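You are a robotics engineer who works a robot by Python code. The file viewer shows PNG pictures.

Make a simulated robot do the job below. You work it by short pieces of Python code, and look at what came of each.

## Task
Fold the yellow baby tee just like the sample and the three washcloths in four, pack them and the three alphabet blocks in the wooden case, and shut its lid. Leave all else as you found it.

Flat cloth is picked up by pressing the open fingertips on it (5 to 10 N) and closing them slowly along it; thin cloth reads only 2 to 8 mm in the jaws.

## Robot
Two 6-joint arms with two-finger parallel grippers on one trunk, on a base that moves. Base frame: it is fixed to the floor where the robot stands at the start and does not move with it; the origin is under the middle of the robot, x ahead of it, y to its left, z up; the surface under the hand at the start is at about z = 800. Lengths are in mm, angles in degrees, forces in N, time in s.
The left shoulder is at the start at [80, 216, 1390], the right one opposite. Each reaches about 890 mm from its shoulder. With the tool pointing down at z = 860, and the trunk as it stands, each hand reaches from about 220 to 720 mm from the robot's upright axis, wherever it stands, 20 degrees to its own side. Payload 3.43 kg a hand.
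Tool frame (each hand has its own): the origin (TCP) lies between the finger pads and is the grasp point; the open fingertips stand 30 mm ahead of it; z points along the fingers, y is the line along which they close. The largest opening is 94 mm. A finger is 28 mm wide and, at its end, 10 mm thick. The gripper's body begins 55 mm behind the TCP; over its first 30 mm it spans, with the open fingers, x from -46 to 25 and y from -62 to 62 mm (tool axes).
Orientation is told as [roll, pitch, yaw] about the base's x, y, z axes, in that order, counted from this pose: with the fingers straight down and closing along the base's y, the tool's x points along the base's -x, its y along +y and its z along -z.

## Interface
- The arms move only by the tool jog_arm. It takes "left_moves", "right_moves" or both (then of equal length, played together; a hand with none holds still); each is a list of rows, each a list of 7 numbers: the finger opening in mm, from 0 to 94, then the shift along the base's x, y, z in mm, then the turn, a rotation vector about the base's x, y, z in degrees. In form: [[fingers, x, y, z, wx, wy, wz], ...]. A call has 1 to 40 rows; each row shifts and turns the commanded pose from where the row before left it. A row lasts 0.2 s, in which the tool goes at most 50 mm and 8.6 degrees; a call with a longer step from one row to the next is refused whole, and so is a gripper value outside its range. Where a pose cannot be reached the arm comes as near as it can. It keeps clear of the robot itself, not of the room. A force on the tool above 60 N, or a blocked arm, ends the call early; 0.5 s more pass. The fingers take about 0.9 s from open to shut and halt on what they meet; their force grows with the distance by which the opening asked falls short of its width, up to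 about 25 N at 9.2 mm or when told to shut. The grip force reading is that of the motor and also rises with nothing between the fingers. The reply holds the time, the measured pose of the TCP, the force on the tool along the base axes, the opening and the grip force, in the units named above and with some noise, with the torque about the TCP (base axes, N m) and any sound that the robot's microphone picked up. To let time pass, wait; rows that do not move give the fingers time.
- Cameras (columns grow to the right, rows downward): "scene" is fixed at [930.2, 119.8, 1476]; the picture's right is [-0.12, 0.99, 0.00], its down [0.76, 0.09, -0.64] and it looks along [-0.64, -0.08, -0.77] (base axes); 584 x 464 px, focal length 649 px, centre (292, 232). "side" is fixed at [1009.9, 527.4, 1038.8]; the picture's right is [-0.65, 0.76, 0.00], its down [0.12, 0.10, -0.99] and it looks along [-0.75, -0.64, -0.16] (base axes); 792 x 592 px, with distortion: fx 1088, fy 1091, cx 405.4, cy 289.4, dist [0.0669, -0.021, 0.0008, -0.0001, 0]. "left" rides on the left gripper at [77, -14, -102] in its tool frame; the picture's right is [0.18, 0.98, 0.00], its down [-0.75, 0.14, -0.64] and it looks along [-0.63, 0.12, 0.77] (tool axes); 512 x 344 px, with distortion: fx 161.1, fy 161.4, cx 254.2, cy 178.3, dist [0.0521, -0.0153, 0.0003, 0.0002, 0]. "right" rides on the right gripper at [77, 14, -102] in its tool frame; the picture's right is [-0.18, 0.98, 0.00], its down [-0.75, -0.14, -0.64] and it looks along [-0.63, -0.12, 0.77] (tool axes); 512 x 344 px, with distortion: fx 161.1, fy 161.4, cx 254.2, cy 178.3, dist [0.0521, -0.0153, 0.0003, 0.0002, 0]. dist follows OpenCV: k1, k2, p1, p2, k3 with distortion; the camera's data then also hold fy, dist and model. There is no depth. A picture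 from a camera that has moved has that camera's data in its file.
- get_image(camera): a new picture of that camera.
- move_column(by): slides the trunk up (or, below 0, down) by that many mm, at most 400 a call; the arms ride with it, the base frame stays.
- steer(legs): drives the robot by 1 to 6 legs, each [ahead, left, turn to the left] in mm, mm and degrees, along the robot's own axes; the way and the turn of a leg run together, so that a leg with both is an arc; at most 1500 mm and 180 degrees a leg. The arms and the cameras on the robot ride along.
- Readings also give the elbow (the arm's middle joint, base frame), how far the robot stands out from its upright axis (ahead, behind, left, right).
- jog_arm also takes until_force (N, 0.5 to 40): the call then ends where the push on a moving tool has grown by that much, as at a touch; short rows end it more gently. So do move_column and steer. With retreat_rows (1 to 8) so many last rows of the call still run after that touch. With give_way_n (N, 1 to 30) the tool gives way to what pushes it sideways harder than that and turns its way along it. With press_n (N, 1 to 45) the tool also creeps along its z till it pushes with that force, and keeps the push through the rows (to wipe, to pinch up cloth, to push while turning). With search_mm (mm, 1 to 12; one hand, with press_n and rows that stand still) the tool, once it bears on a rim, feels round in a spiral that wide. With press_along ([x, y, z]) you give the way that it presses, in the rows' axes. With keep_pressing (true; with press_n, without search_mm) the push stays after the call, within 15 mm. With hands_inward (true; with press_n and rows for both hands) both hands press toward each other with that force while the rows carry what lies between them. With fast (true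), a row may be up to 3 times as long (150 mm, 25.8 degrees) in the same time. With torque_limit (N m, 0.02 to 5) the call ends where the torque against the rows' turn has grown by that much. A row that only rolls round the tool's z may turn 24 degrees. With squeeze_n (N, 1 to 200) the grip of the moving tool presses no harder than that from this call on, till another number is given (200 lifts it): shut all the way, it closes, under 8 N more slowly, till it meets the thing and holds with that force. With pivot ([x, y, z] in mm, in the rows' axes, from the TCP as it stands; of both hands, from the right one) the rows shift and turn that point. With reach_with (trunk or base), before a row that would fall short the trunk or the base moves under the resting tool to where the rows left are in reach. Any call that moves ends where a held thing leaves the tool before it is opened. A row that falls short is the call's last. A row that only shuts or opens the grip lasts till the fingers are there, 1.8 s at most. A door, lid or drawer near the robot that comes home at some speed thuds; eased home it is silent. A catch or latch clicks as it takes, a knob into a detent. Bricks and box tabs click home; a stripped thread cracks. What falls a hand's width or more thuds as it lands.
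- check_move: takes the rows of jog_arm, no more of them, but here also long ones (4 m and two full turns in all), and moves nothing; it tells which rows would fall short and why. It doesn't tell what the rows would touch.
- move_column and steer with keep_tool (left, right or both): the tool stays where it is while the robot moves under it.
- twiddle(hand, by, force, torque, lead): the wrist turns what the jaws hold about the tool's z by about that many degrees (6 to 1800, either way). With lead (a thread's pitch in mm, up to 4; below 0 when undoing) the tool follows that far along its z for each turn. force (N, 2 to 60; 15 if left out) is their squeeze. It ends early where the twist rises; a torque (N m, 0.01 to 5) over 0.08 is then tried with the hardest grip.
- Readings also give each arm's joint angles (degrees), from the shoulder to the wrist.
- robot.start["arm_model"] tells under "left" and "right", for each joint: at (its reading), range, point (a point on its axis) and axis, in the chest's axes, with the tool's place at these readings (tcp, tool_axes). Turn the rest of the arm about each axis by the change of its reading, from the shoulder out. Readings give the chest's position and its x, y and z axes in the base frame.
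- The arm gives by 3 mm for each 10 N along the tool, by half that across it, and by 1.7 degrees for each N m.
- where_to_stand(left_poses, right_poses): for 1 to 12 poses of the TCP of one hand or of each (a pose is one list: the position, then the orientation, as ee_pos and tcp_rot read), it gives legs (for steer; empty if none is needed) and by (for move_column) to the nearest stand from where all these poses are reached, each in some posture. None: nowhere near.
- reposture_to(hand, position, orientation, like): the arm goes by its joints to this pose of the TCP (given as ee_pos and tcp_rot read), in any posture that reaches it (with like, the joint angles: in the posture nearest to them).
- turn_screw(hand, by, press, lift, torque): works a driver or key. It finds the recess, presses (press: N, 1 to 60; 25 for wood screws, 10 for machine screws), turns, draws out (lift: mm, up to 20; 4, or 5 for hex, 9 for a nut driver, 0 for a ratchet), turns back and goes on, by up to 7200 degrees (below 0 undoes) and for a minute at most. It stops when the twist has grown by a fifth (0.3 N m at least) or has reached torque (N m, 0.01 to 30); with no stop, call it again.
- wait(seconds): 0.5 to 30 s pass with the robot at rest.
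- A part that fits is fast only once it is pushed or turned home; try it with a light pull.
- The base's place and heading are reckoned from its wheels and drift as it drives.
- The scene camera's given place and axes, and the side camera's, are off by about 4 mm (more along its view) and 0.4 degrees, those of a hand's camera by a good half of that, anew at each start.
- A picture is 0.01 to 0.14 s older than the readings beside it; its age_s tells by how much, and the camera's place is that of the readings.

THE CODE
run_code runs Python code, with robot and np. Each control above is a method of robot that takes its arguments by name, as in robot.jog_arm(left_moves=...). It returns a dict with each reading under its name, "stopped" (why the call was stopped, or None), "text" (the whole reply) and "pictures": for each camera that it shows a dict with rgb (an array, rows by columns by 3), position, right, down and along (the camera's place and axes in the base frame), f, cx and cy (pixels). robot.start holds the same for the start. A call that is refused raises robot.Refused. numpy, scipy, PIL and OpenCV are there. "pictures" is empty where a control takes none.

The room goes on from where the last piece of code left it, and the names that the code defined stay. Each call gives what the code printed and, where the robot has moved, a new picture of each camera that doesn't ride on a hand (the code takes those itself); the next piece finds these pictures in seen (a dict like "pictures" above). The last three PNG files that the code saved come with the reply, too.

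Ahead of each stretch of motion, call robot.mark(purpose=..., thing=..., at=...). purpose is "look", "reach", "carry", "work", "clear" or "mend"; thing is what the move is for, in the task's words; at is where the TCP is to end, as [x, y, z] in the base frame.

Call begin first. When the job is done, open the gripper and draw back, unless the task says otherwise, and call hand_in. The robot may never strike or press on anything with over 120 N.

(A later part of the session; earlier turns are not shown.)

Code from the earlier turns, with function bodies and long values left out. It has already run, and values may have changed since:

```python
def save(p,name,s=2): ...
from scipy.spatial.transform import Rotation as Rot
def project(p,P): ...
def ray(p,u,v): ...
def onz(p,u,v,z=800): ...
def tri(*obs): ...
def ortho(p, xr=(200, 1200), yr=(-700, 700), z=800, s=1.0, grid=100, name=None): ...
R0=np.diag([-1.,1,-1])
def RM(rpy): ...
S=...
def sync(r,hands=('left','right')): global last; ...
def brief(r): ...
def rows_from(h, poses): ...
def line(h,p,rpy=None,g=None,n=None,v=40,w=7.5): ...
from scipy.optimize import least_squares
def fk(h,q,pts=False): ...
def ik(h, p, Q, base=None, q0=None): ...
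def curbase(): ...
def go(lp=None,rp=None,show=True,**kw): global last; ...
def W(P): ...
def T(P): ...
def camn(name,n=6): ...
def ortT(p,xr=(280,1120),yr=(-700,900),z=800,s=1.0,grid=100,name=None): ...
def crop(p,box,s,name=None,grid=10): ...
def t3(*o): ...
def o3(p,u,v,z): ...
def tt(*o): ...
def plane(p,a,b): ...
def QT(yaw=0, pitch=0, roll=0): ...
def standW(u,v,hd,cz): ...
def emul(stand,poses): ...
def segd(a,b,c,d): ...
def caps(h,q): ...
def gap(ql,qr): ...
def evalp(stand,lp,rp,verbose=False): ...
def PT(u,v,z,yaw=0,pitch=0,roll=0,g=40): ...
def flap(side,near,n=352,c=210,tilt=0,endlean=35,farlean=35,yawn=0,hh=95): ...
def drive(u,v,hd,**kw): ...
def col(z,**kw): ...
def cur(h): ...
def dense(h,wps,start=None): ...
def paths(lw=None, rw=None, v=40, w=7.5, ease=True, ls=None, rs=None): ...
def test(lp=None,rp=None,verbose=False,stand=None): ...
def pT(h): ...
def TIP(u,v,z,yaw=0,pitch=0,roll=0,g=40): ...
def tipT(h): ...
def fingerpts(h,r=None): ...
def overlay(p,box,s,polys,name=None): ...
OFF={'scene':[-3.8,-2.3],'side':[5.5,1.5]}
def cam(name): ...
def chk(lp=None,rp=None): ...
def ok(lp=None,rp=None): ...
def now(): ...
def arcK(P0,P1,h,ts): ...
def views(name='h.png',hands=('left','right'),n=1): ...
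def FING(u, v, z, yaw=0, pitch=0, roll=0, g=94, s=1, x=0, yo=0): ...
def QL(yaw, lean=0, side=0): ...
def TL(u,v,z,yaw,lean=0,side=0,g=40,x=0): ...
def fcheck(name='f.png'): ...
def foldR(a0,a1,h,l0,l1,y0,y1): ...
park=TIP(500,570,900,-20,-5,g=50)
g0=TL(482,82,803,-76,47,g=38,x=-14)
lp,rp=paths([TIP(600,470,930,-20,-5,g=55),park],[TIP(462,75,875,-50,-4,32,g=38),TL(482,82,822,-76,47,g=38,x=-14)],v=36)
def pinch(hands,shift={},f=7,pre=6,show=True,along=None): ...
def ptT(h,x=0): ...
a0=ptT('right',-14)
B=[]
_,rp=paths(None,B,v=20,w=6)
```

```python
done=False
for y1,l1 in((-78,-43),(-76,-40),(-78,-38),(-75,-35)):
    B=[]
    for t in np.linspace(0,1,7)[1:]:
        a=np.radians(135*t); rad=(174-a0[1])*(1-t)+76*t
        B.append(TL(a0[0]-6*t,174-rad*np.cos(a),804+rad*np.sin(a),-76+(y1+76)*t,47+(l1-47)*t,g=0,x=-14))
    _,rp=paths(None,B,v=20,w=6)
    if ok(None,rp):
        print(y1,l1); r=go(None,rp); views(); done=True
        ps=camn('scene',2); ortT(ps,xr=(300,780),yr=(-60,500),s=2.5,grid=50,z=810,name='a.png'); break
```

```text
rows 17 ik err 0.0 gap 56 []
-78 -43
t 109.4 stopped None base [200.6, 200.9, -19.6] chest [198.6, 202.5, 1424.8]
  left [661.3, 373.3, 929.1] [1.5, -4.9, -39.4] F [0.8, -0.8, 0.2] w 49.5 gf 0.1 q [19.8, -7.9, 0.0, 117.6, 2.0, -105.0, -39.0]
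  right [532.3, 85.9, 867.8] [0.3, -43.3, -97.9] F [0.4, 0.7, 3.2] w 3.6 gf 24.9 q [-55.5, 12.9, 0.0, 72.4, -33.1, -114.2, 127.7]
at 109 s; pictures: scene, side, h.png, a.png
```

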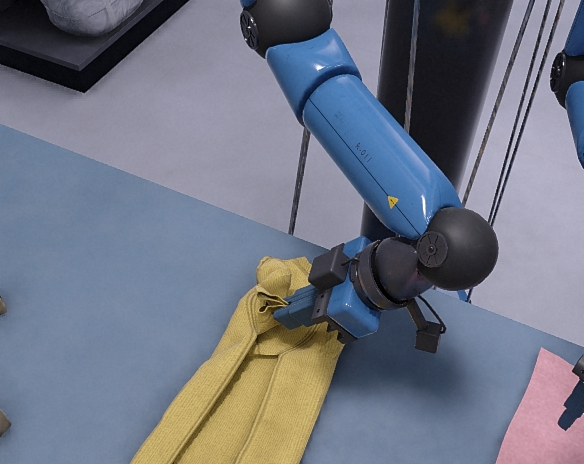

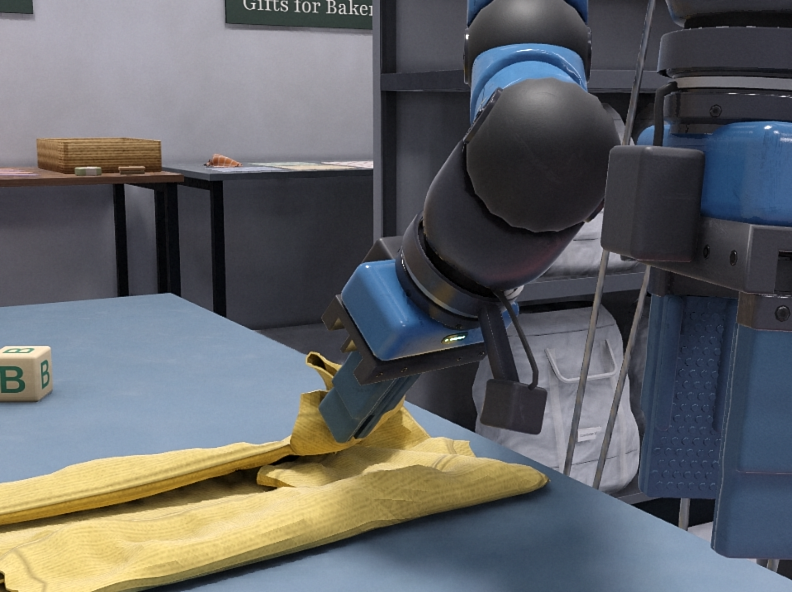

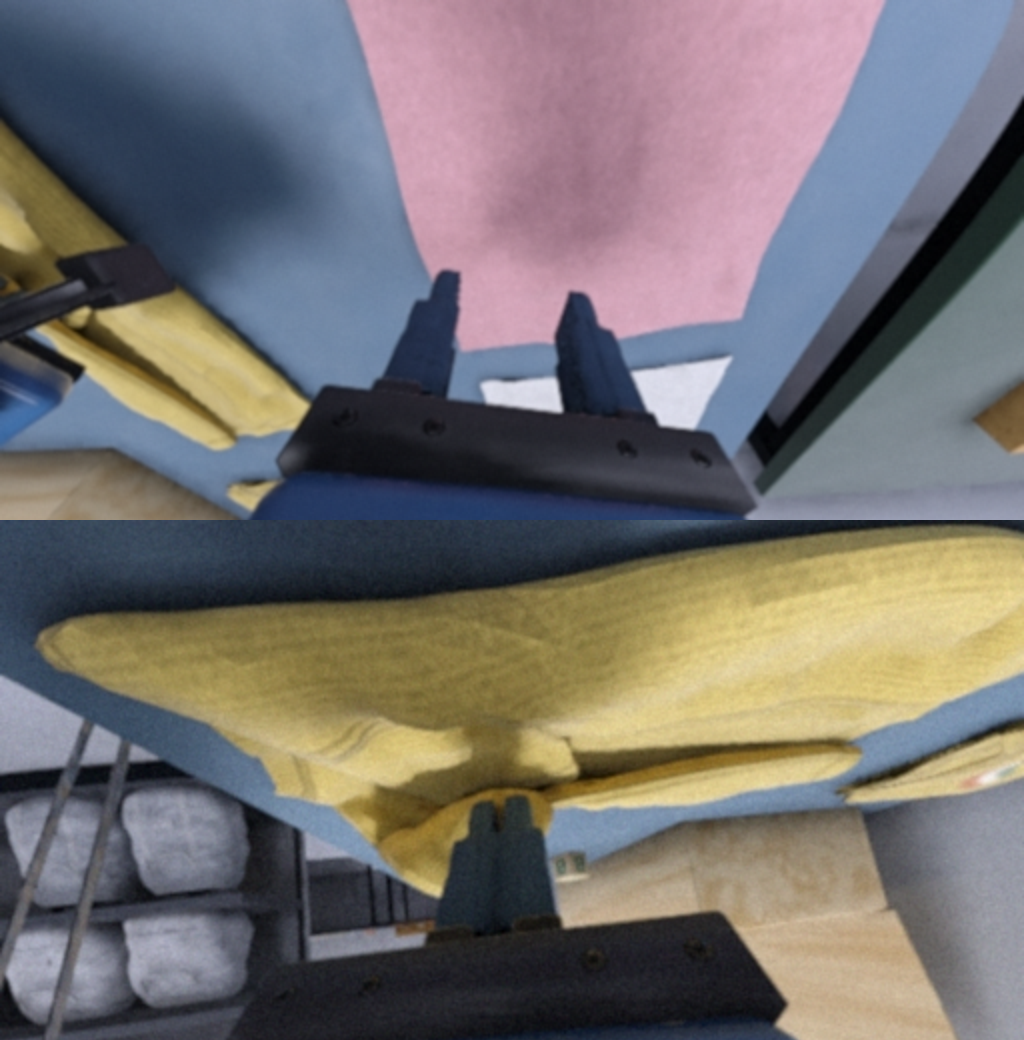

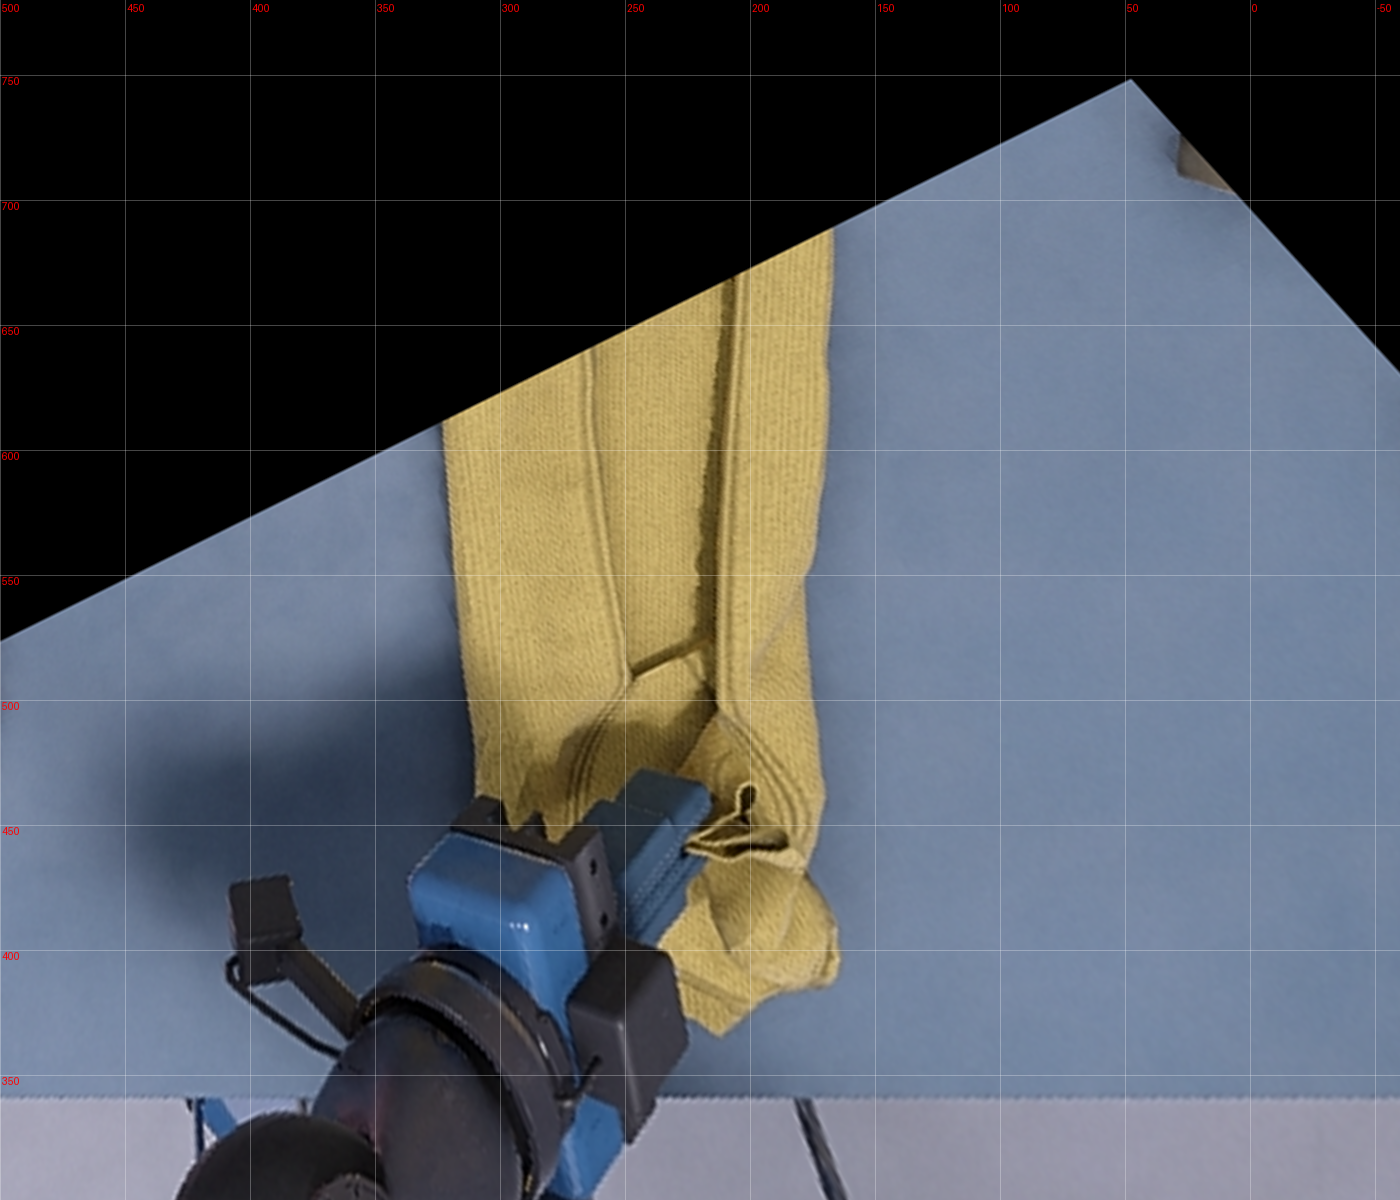

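```python
a=TL(486,239,847,-80,-41,g=0,x=-14)
_,rp=paths(None,[a],v=10)
rp+=[(a[0],a[1],32)]
_,rp2=paths(None,[TL(486,256,850,-80,-36,g=34,x=-14),TL(484,262,880,-78,-22,g=36,x=-14),TIP(450,170,915,-60,-10,0,g=40)],v=26,rs=rp[-1])
robot.mark(purpose='work',thing='yellow baby tee',at=list(a[0]))
if ok(None,rp+rp2):
    r=go(None,rp,show=False)
    robot.mark(purpose='clear',thing='yellow baby tee',at=list(rp2[-1][0]))
    r=go(None,rp2); views()
    ps=camn('scene',2); ortT(ps,xr=(300,780),yr=(-60,500),s=2.5,grid=50,z=810,name='a.png')
```

```text
rows 12 ik err 0.0 gap 43 []
t 113.0 stopped None base [200.6, 200.9, -19.6] chest [199.2, 202.8, 1424.8]
  left [661.7, 373.5, 928.9] [1.5, -4.9, -39.4] F [0.0, -0.9, 0.5] w 49.5 gf 0.1 q [19.8, -7.9, 0.0, 117.6, 2.0, -105.0, -39.0]
  right [476.5, 12.3, 942.1] [8.9, -4.9, -80.1] F [0.8, 1.3, 0.0] w 40.5 gf 0.0 q [-31.6, -16.1, 0.0, 126.8, -5.3, -101.9, 90.3]
at 113 s; pictures: scene, side, h.png, a.png
```

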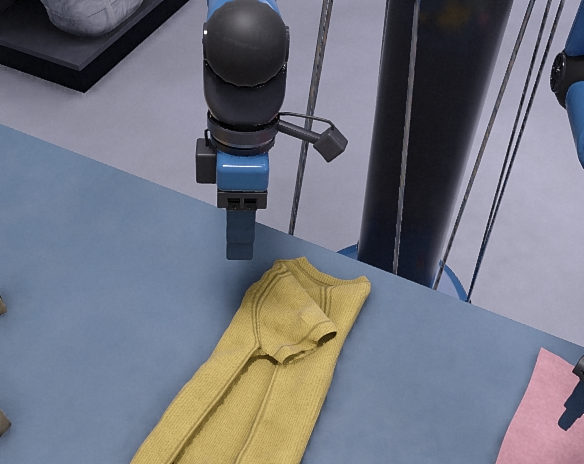

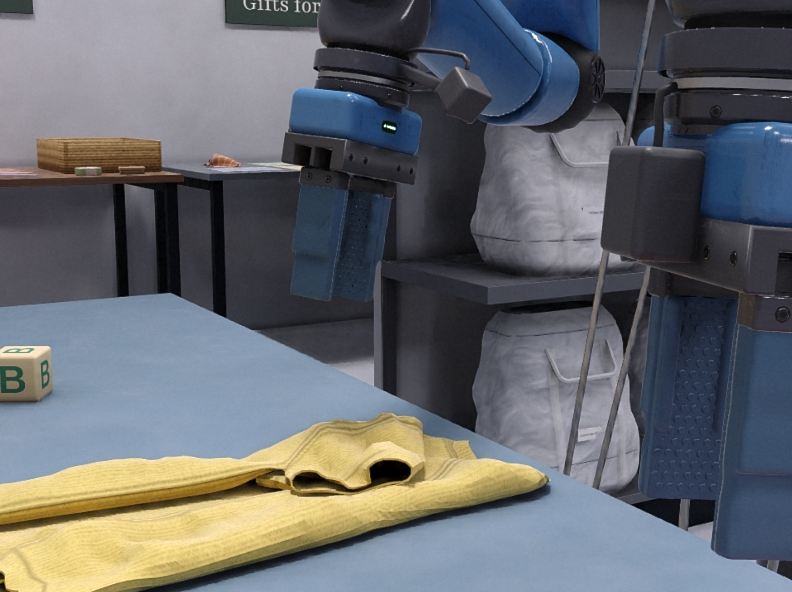

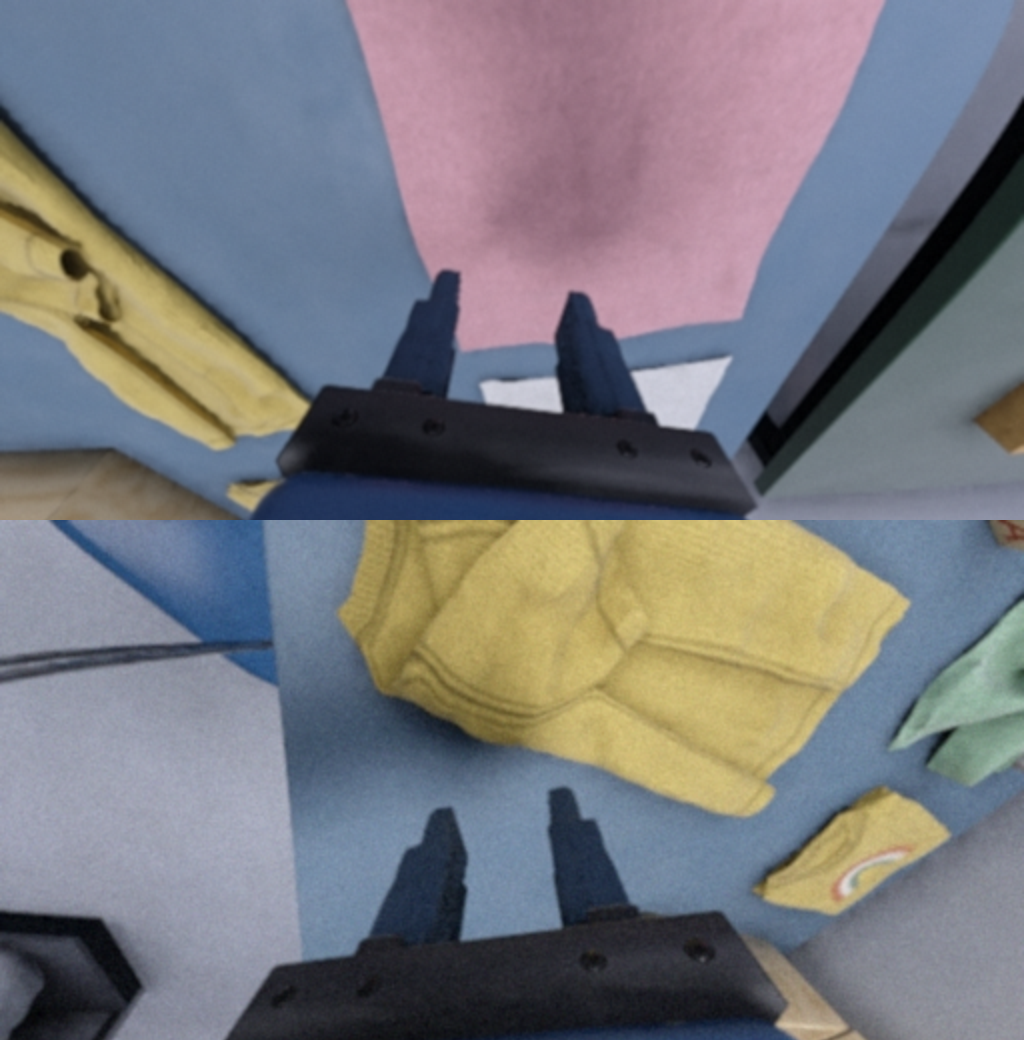

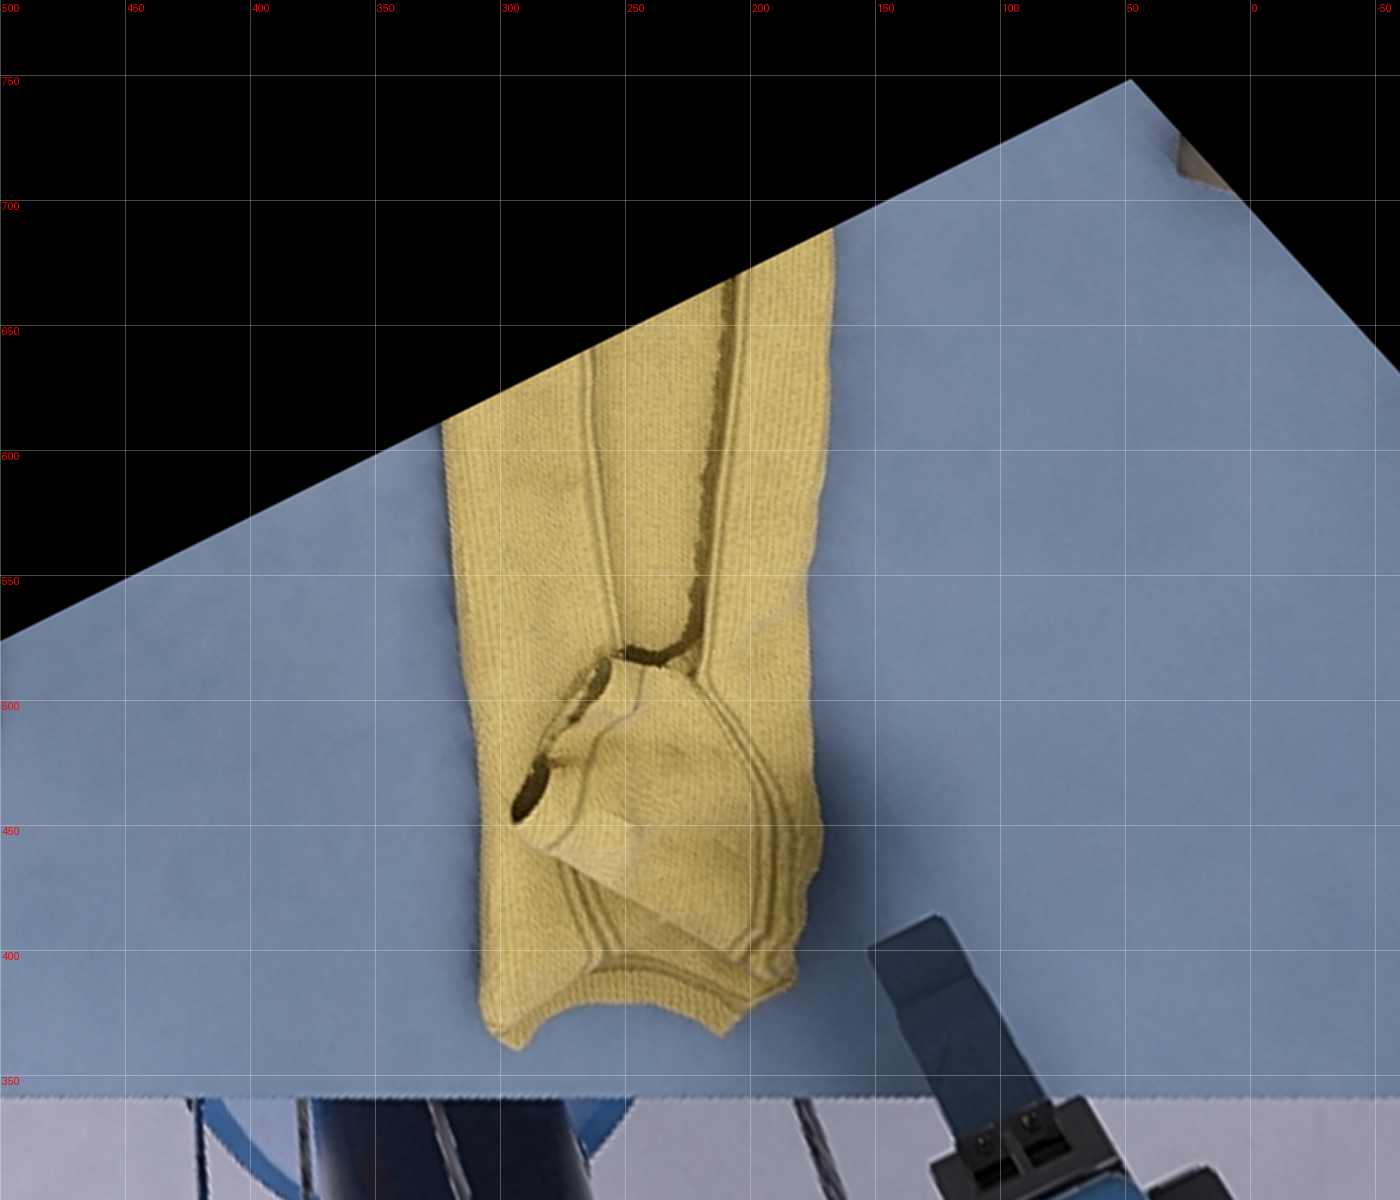

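```python
pr=camn('right',4); ortT(pr,xr=(330,760),yr=(120,380),s=3,grid=20,z=812,name='a.png')
def halfpath(l0,l1,u0=420,v0=245,m=537,rad1=98,ang=138):
    B=[]
    for t in np.linspace(0,1,8):
        a=np.radians(ang*t); rad=(m-u0)*(1-t)+rad1*t
        B.append(TL(m-rad*np.cos(a),v0,805+rad*np.sin(a),180,l0+(l1-l0)*t,g=0,x=-14))
    return B
def relpose(st,x,y,z,yaw=0,pitch=0):
    Z=Rot.from_euler('z',st[2],degrees=True); return (Z.apply([x,y,0])+[st[0],st[1],z],Z*RM([0,pitch,yaw]),40)
for (u,v,hd) in((120,520,-50),(120,560,-60),(120,600,-55),(120,600,-70),(120,540,-70)):
  for cz in(1380,1430):
    st=standW(u,v,hd,cz); B=halfpath(52,-46); print(u,v,hd,cz,end=' ')
    ql=[0,10,0,90,0,-90,-120];E=[]
    for b in B:
        ql,e=ik('left',b[0],b[1],st,ql); E.append(round(e))
        if b is B[0]: q0=np.round(ql)
    print(E,q0,np.round(ql))
```

```text
120 520 -50 1380 [0, 0, 0, 0, 15, 29, 25, 0] [-55.   2.   0.  84. -50. -99. -78.] [  12.   44.    0.   31.   28. -111. -140.]
120 520 -50 1430 [0, 0, 0, 0, 0, 0, 0, 15] [-55.   4.   0.  72. -50. -93. -70.] [  12.   49.    0.   13.   27.  -98. -147.]
120 560 -60 1380 [0, 0, 0, 0, 16, 29, 27, 0] [ -46.    3.    0.   83.  -50. -100.  -77.] [  21.   41.    0.   37.   29. -113. -138.]
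120 560 -60 1430 [0, 0, 0, 0, 0, 0, 0, 10] [-46.   5.   0.  71. -49. -94. -69.] [  21.   48.    0.   12.   27.  -98. -146.]
120 600 -55 1380 [0, 0, 0, 0, 0, 6, 0, 17] [-48.  12.   0.  71. -50. -96. -76.] [  12.   54.    0.   12.   30. -100. -141.]
120 600 -55 1430 [0, 0, 0, 0, 0, 0, 0, 39] [-48.  16.   0.  57. -50. -89. -68.] [  12.   50.    0.   12.   29.  -94. -142.]
120 600 -70 1380 [0, 0, 0, 0, 16, 30, 27, 0] [ -37.    3.    0.   83.  -50. -101.  -76.] [  31.   40.    0.   38.   30. -114. -138.]
120 600 -70 1430 [0, 0, 0, 0, 0, 0, 0, 9] [-37.   5.   0.  71. -49. -94. -69.] [  31.   48.    0.   12.   27.  -98. -146.]
120 540 -70 1380 [0, 0, 0, 0, 24, 46, 54, 28] [ -40.   -6.    0.   93.  -50. -103.  -75.] [  36.   37.    0.   39.   27. -115. -143.]
120 540 -70 1430 [0, 0, 0, 0, 0, 10, 15, 0] [-40.  -4.   0.  82. -48. -97. -68.] [  36.   34.    0.   39.   26. -112. -145.]
at 113 s; pictures: a.png
```

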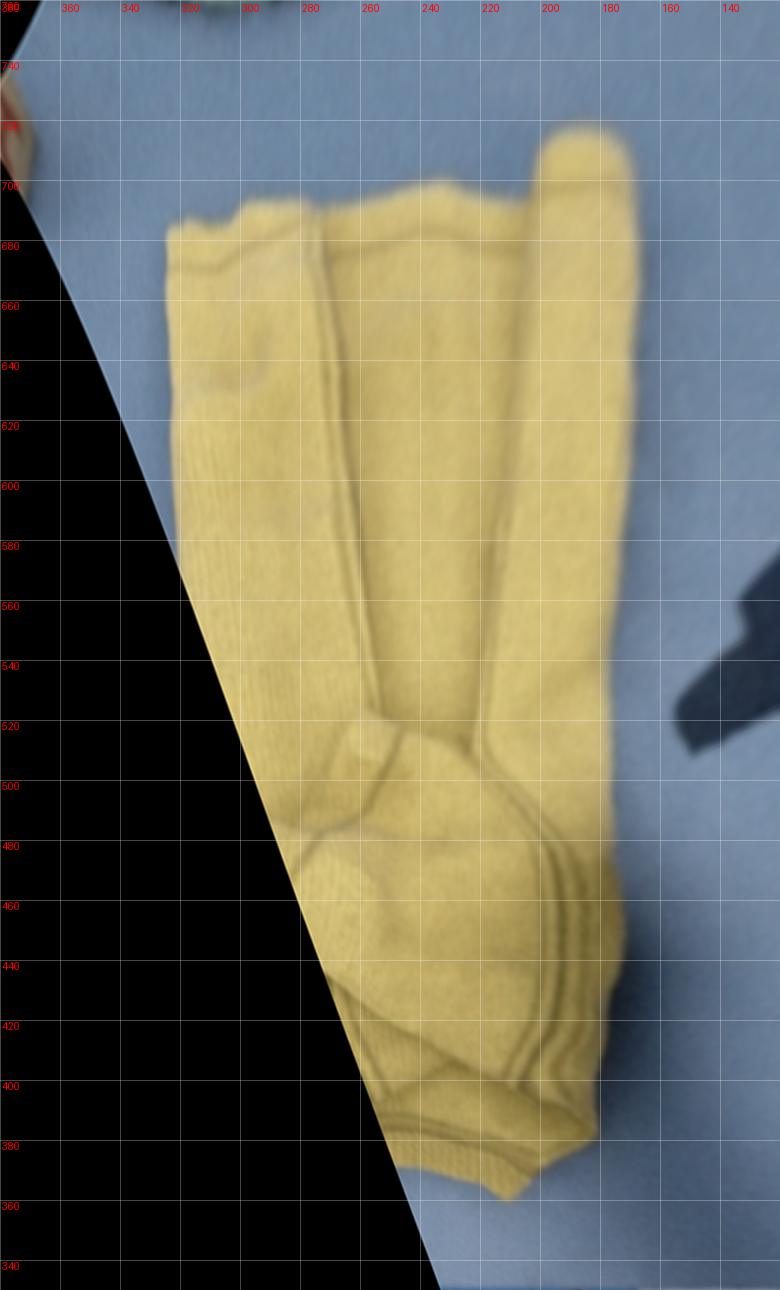

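```python
robot.mark(purpose='clear',thing='yellow baby tee',at=list(relpose(curbase(),330,-300,960)[0]))
_,rp=paths(None,[relpose(curbase(),330,-300,960,-20,-10)],v=40)
if ok(None,rp): r=go(None,rp,show=False)
for (u,v,hd,cz) in((122,552,-60,1425),(122,575,-65,1425)):
    st=standW(u,v,hd,cz); B=halfpath(52,-44,m=534); print(u,v,hd,cz)
    test(emul(st,B)); chk(emul(st,[TIP(480,330,900,-120),TIP(420,260,880,-170)]+B))
```

```text
rows 7 ik err 0.0 gap 231 []
122 552 -60 1425
rows 8 ik err 0.0 gap 141 []
122 575 -65 1425
rows 8 ik err 0.0 gap 159 []
at 116 s; pictures: scene, side
```

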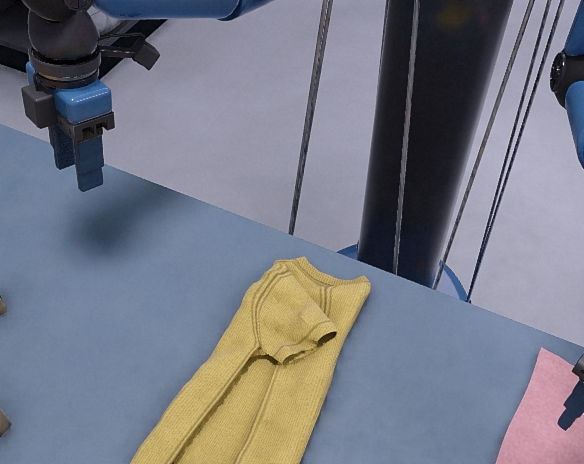

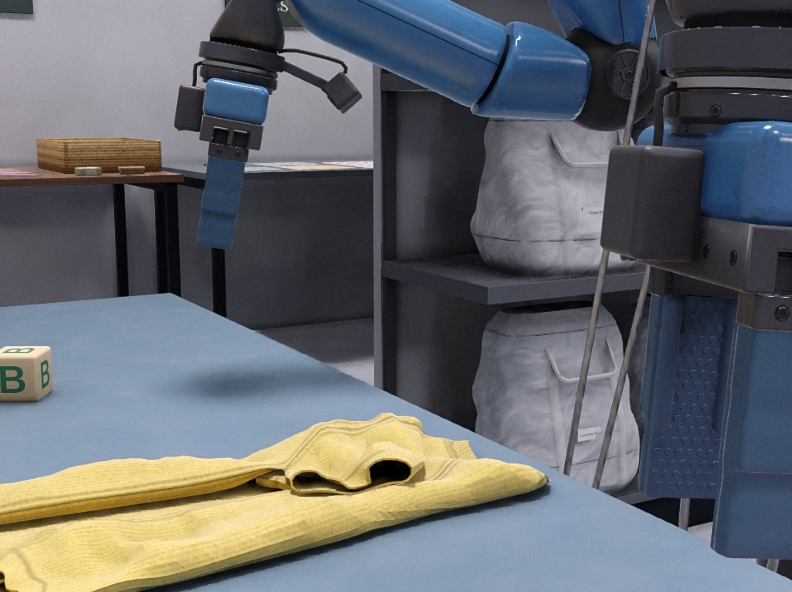

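```python
robot.mark(purpose='reach',thing='yellow baby tee',at=list(TL(420,245,806,180,52,x=-14)[0]))
r=drive(122,556,-60); print(tipT('left'),tipT('right'))
lp,_=paths([TL(480,310,895,-135,18,g=50,x=-14),TL(424,250,865,-175,48,g=50,x=-14),TL(420,245,845,180,52,g=50,x=-14)],None,v=36)
if ok(lp):
    r=go(lp); fcheck()
    pl=camn('left',3); ortT(pl,xr=(330,620),yr=(100,400),s=3.5,grid=20,z=815,name='b.png')
    ps=camn('scene',2); ortT(ps,xr=(300,780),yr=(-60,500),s=2.5,grid=50,z=812,name='a.png')
```

```text
t 118.8 stopped None base [292.0, 482.8, -77.0] chest [294.0, 484.0, 1424.8]
  left [687.1, 186.1, 929.0] [1.5, -4.8, -96.9] F [-0.6, -0.2, 0.0] w 49.5 gf 0.1 q [19.8, -7.9, 0.0, 117.6, 2.0, -105.0, -39.0]
  right [78.2, 94.0, 956.6] [0.2, -10.1, -97.4] F [-0.1, 0.6, 0.0] w 40.5 gf 0.2 q [18.0, -18.2, 0.0, 131.2, -0.3, -102.8, 2.3]
stand [114. 553.] -57.5
[586.9 402.5 899.1] [ 43.5 109.6 927.1]
rows 17 ik err 0.8 gap 119 []
t 122.7 stopped None base [292.2, 483.1, -77.0] chest [294.9, 485.6, 1424.8]
  left [464.2, 96.5, 874.3] [-0.1, 52.0, 160.4] F [1.5, 1.5, -1.6] w 49.5 gf 0.2 q [-47.6, 3.4, 0.0, 81.6, -50.4, -98.7, -76.7]
  right [78.8, 95.2, 957.1] [0.1, -10.2, -97.4] F [-1.3, 1.0, 2.4] w 40.5 gf 0.0 q [18.0, -18.2, 0.0, 131.2, -0.3, -102.8, 2.3]
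at 123 s; pictures: scene, side, f.png, b.png, a.png
```

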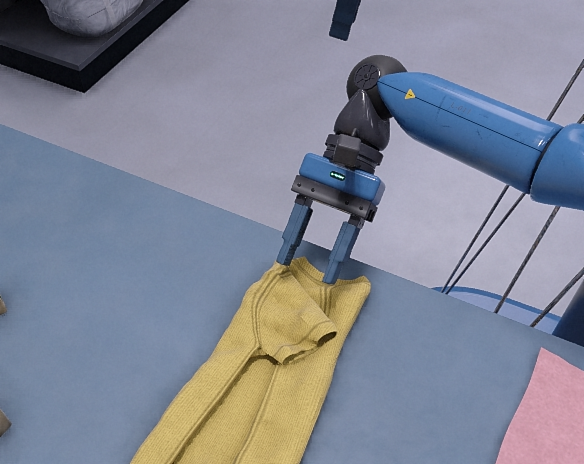

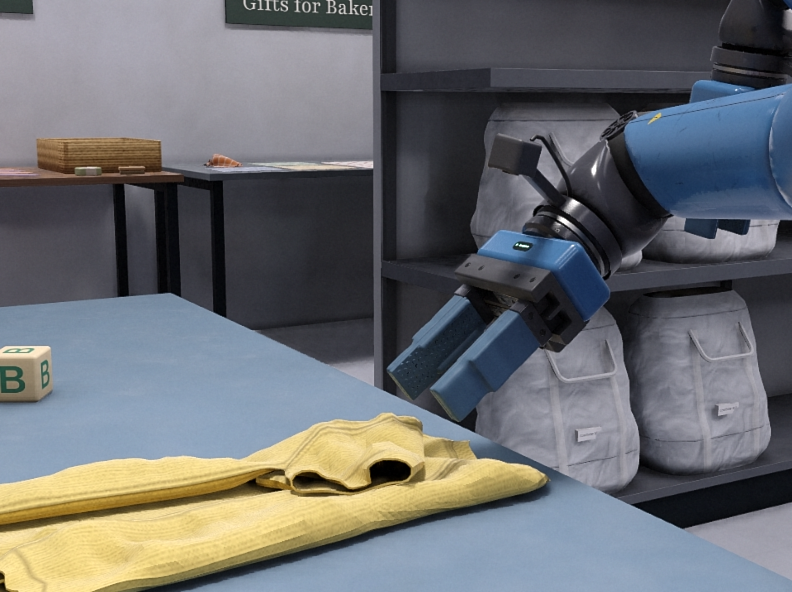

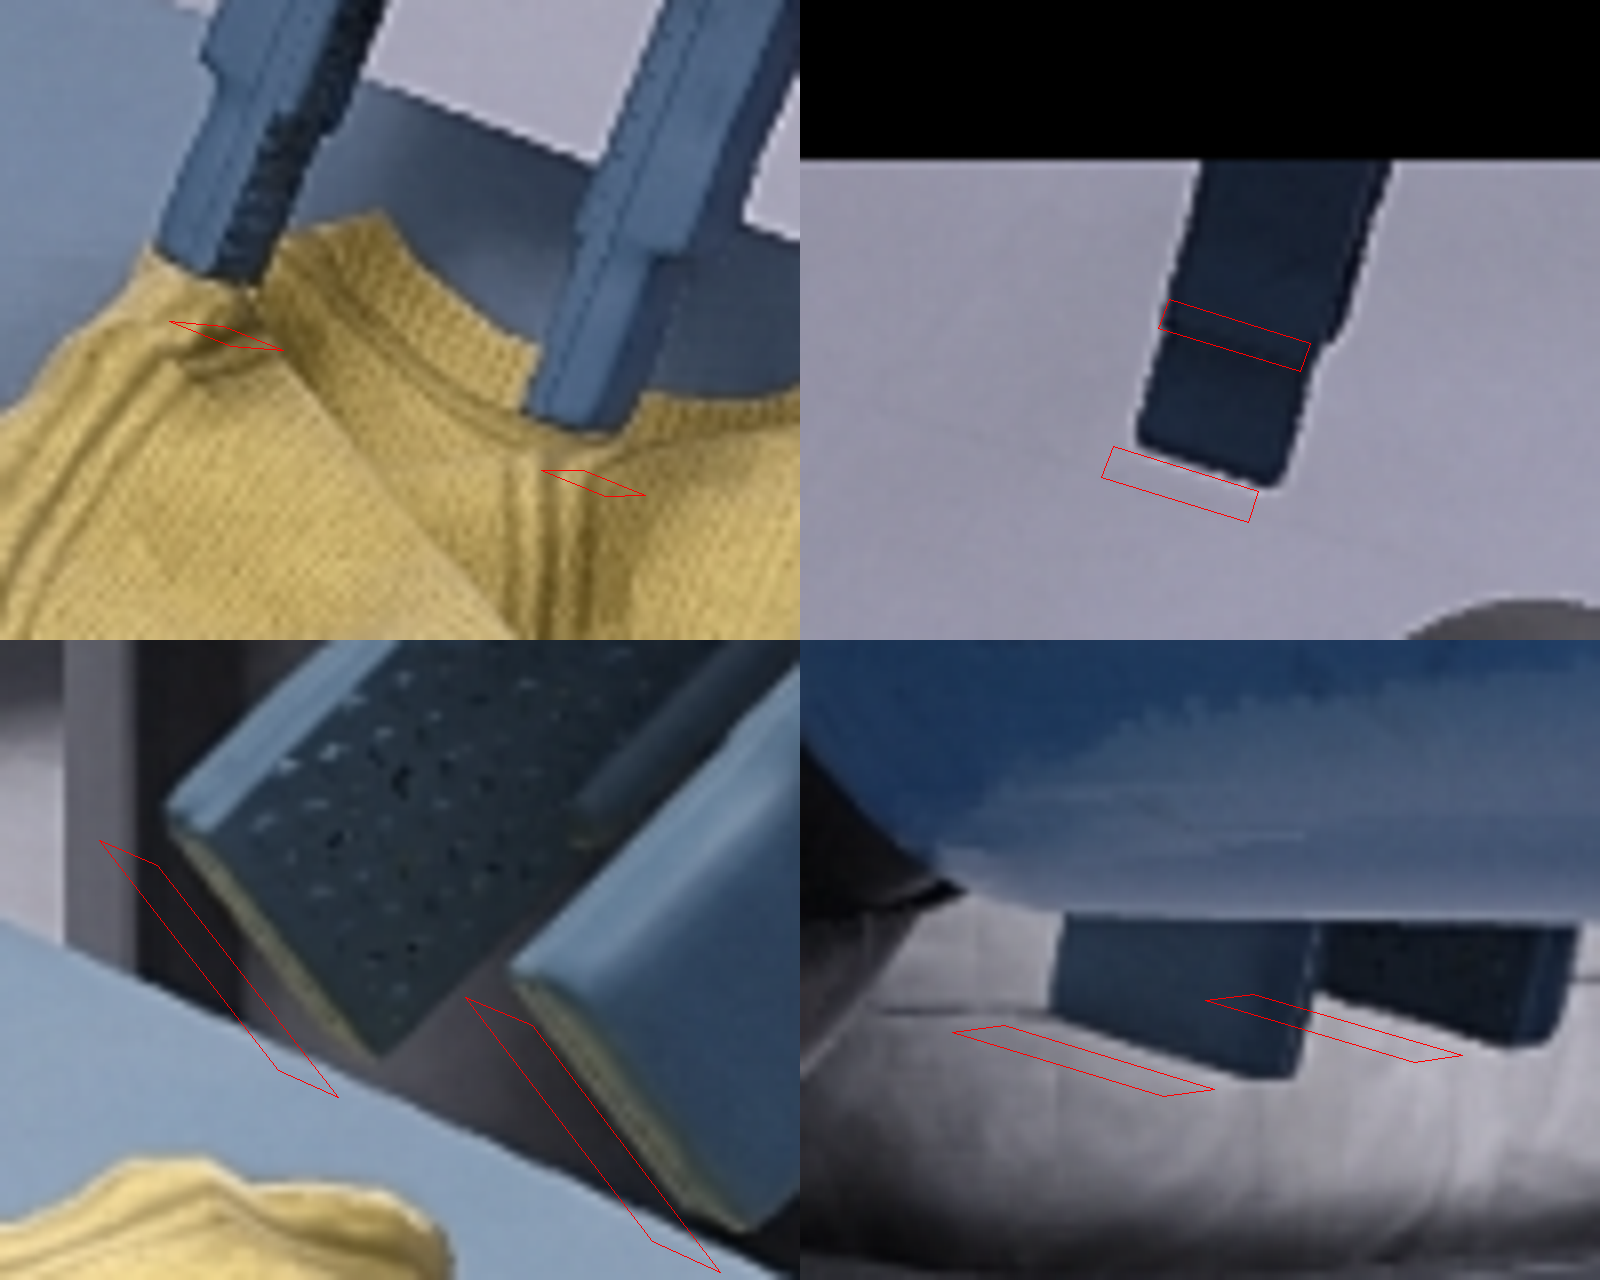

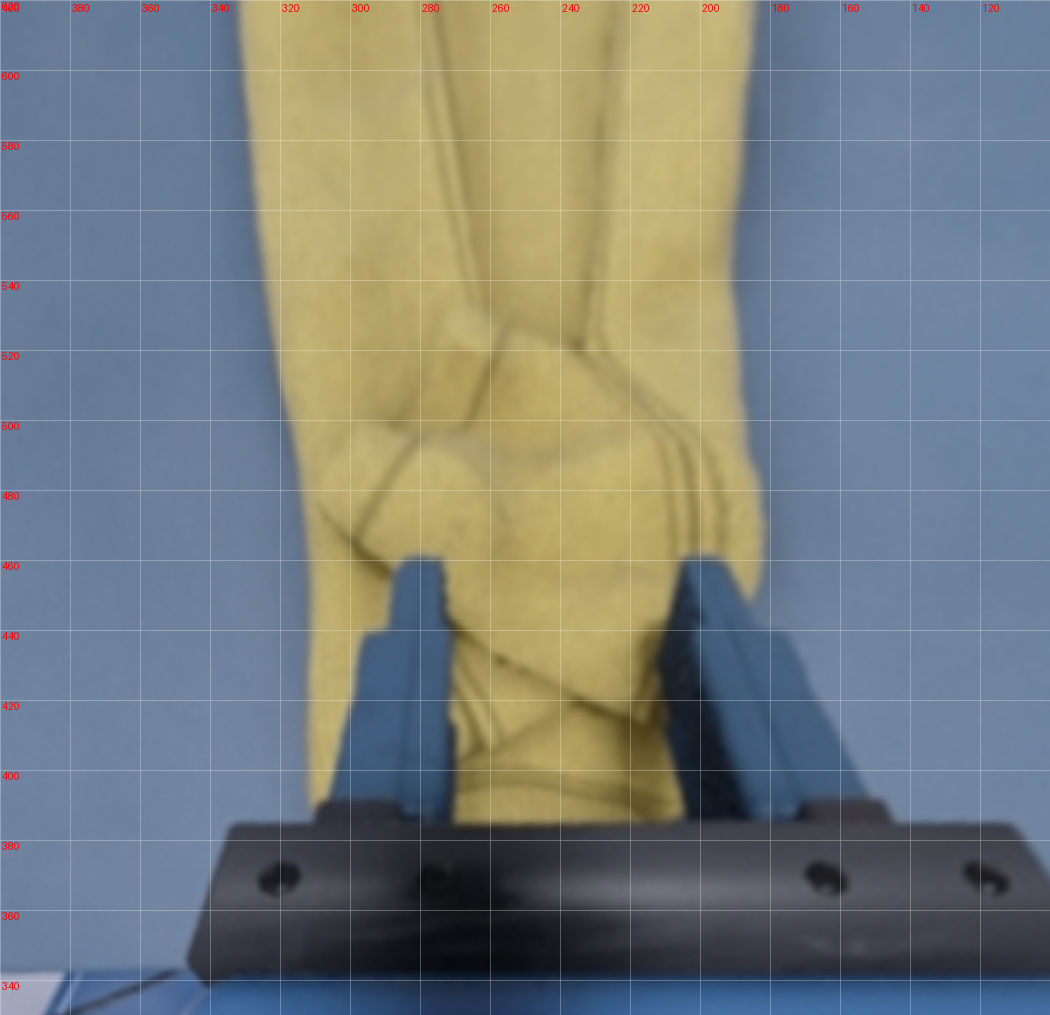

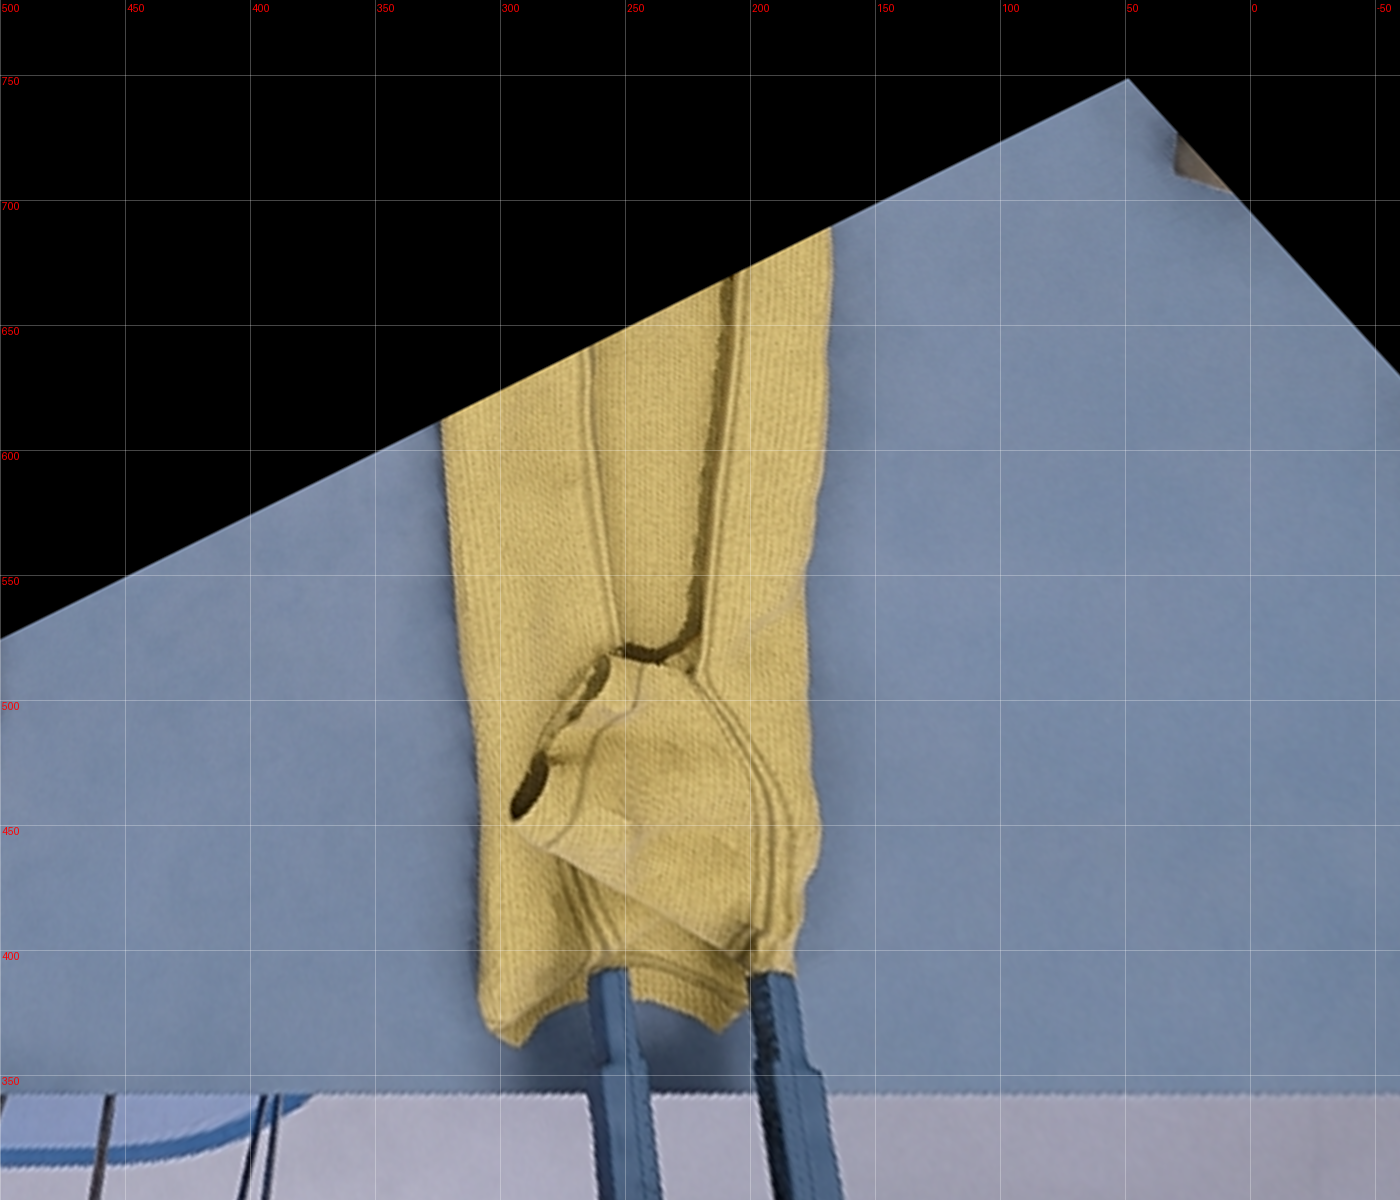

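```python
DR=np.zeros(3)  # true -> odometry: x,y shift and turn about PIV
PIV=np.array([500.,100,0])
def applyD(p,d):
    Z=Rot.from_euler('z',d[2],degrees=True); q=dict(p)
    q['position']=Z.apply(np.array(p['position'])-PIV)+PIV+[d[0],d[1],0]
    for k in('right','down','along'): q[k]=Z.apply(p[k])
    return q
def cam0(name):
    p=dict(robot.get_image(camera=name)['pictures'][name])
    if name in OFF: p['cx']=p['cx']+OFF[name][0]; p['cy']=p['cy']+OFF[name][1]
    return p
def cam(name):
    p=cam0(name); return applyD(p,DR) if name in OFF else p
def fitD(obs):
    # obs: (camera, hand, du, dv): where the fingertips are seen, less where the present model puts them (px)
    global DR
    C={c:cam0(c) for c in('scene','side')}; rows=[]
    for c,h,du,dv in obs:
        X=np.vstack(fingerpts(h)).mean(0); rows.append((c,X,project(applyD(C[c],DR),X)+[du,dv]))
    d0=DR.copy()
    f=lambda d: np.r_[np.concatenate([project(applyD(C[c],d),X)-uv for c,X,uv in rows]),(d[2]-d0[2])*.5]
    r=least_squares(f,DR); DR=r.x; print('drift',np.round(DR,2),np.round(r.fun,1))
fitD([('scene','left',-2.3,-7.5),('side','left',7,-5),('scene','right',4.5,-4.5),('side','right',12,-1.5)])
def halfpath(l0,l1,u0,v0,m,rad1,ang,yaw=182,dv=0):
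    B=[]
    for t in np.linspace(0,1,8):
        a=np.radians(ang*t); rad=(m-u0)*(1-t)+rad1*t; u=m-rad*np.cos(a)
        B.append(TL(u,v0+dv*(u-u0),805+rad*np.sin(a),yaw,l0+(l1-l0)*t,g=0,x=-14))
    return B
for l1 in(-44,-40,-36):
    print(l1); ok(paths(halfpath(55,l1,430,253,545,98,138,dv=.035),None)[0])
lp,_=paths([TL(430,253,832,182,55,g=50,x=-14),TL(430,253,810,182,55,g=50,x=-14)],None,v=14)
if ok(lp):
    go(lp,show=False); r=pinch(('left',),along=[0,0,-1]); views(hands=('left',))
    ps=camn('scene',2); ortT(ps,xr=(300,780),yr=(-60,500),s=2.5,grid=50,z=812,name='a.png')
```

```text
drift [11.28  4.43  1.38] [ 0.1 -0.8 -0.1  0.5  0.1  0.5 -0.2  0.9  0.7]
-44
rows 16 ik err 3.6 gap 129 [(15, 4, 0)]
left hand would fall short: row 16 (row 16: the arm is stretched; short by 4.0 mm and 1.0 degrees; the last pose is in reach with the trunk moved by -50.0 mm; with reach_with the robot looks for a place from which the rows are in reach)
-40
rows 15 ik err 0.0 gap 130 []
-36
rows 15 ik err 0.0 gap 129 []
rows 4 ik err 0.0 gap 123 []
touch 0 [('left', [438.0, 254.1, 816.0], [2.2, 0.7, 6.4])]
t 134.3 stopped None base [292.2, 483.1, -77.0] chest [294.2, 486.2, 1424.8]
  left [473.0, 99.9, 833.2] [0.7, 55.0, 163.0] F [-0.7, -0.9, 6.8] w 8.4 gf 7.5 q [-47.5, 5.7, 0.0, 69.4, -51.9, -94.6, -67.8]
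  right [78.3, 95.6, 957.2] [0.2, -10.2, -97.4] F [-1.3, 1.0, 2.4] w 40.5 gf 0.0 q [18.0, -18.2, 0.0, 131.2, -0.3, -102.8, 2.3]
at 136 s; pictures: scene, side, h.png, a.png
```

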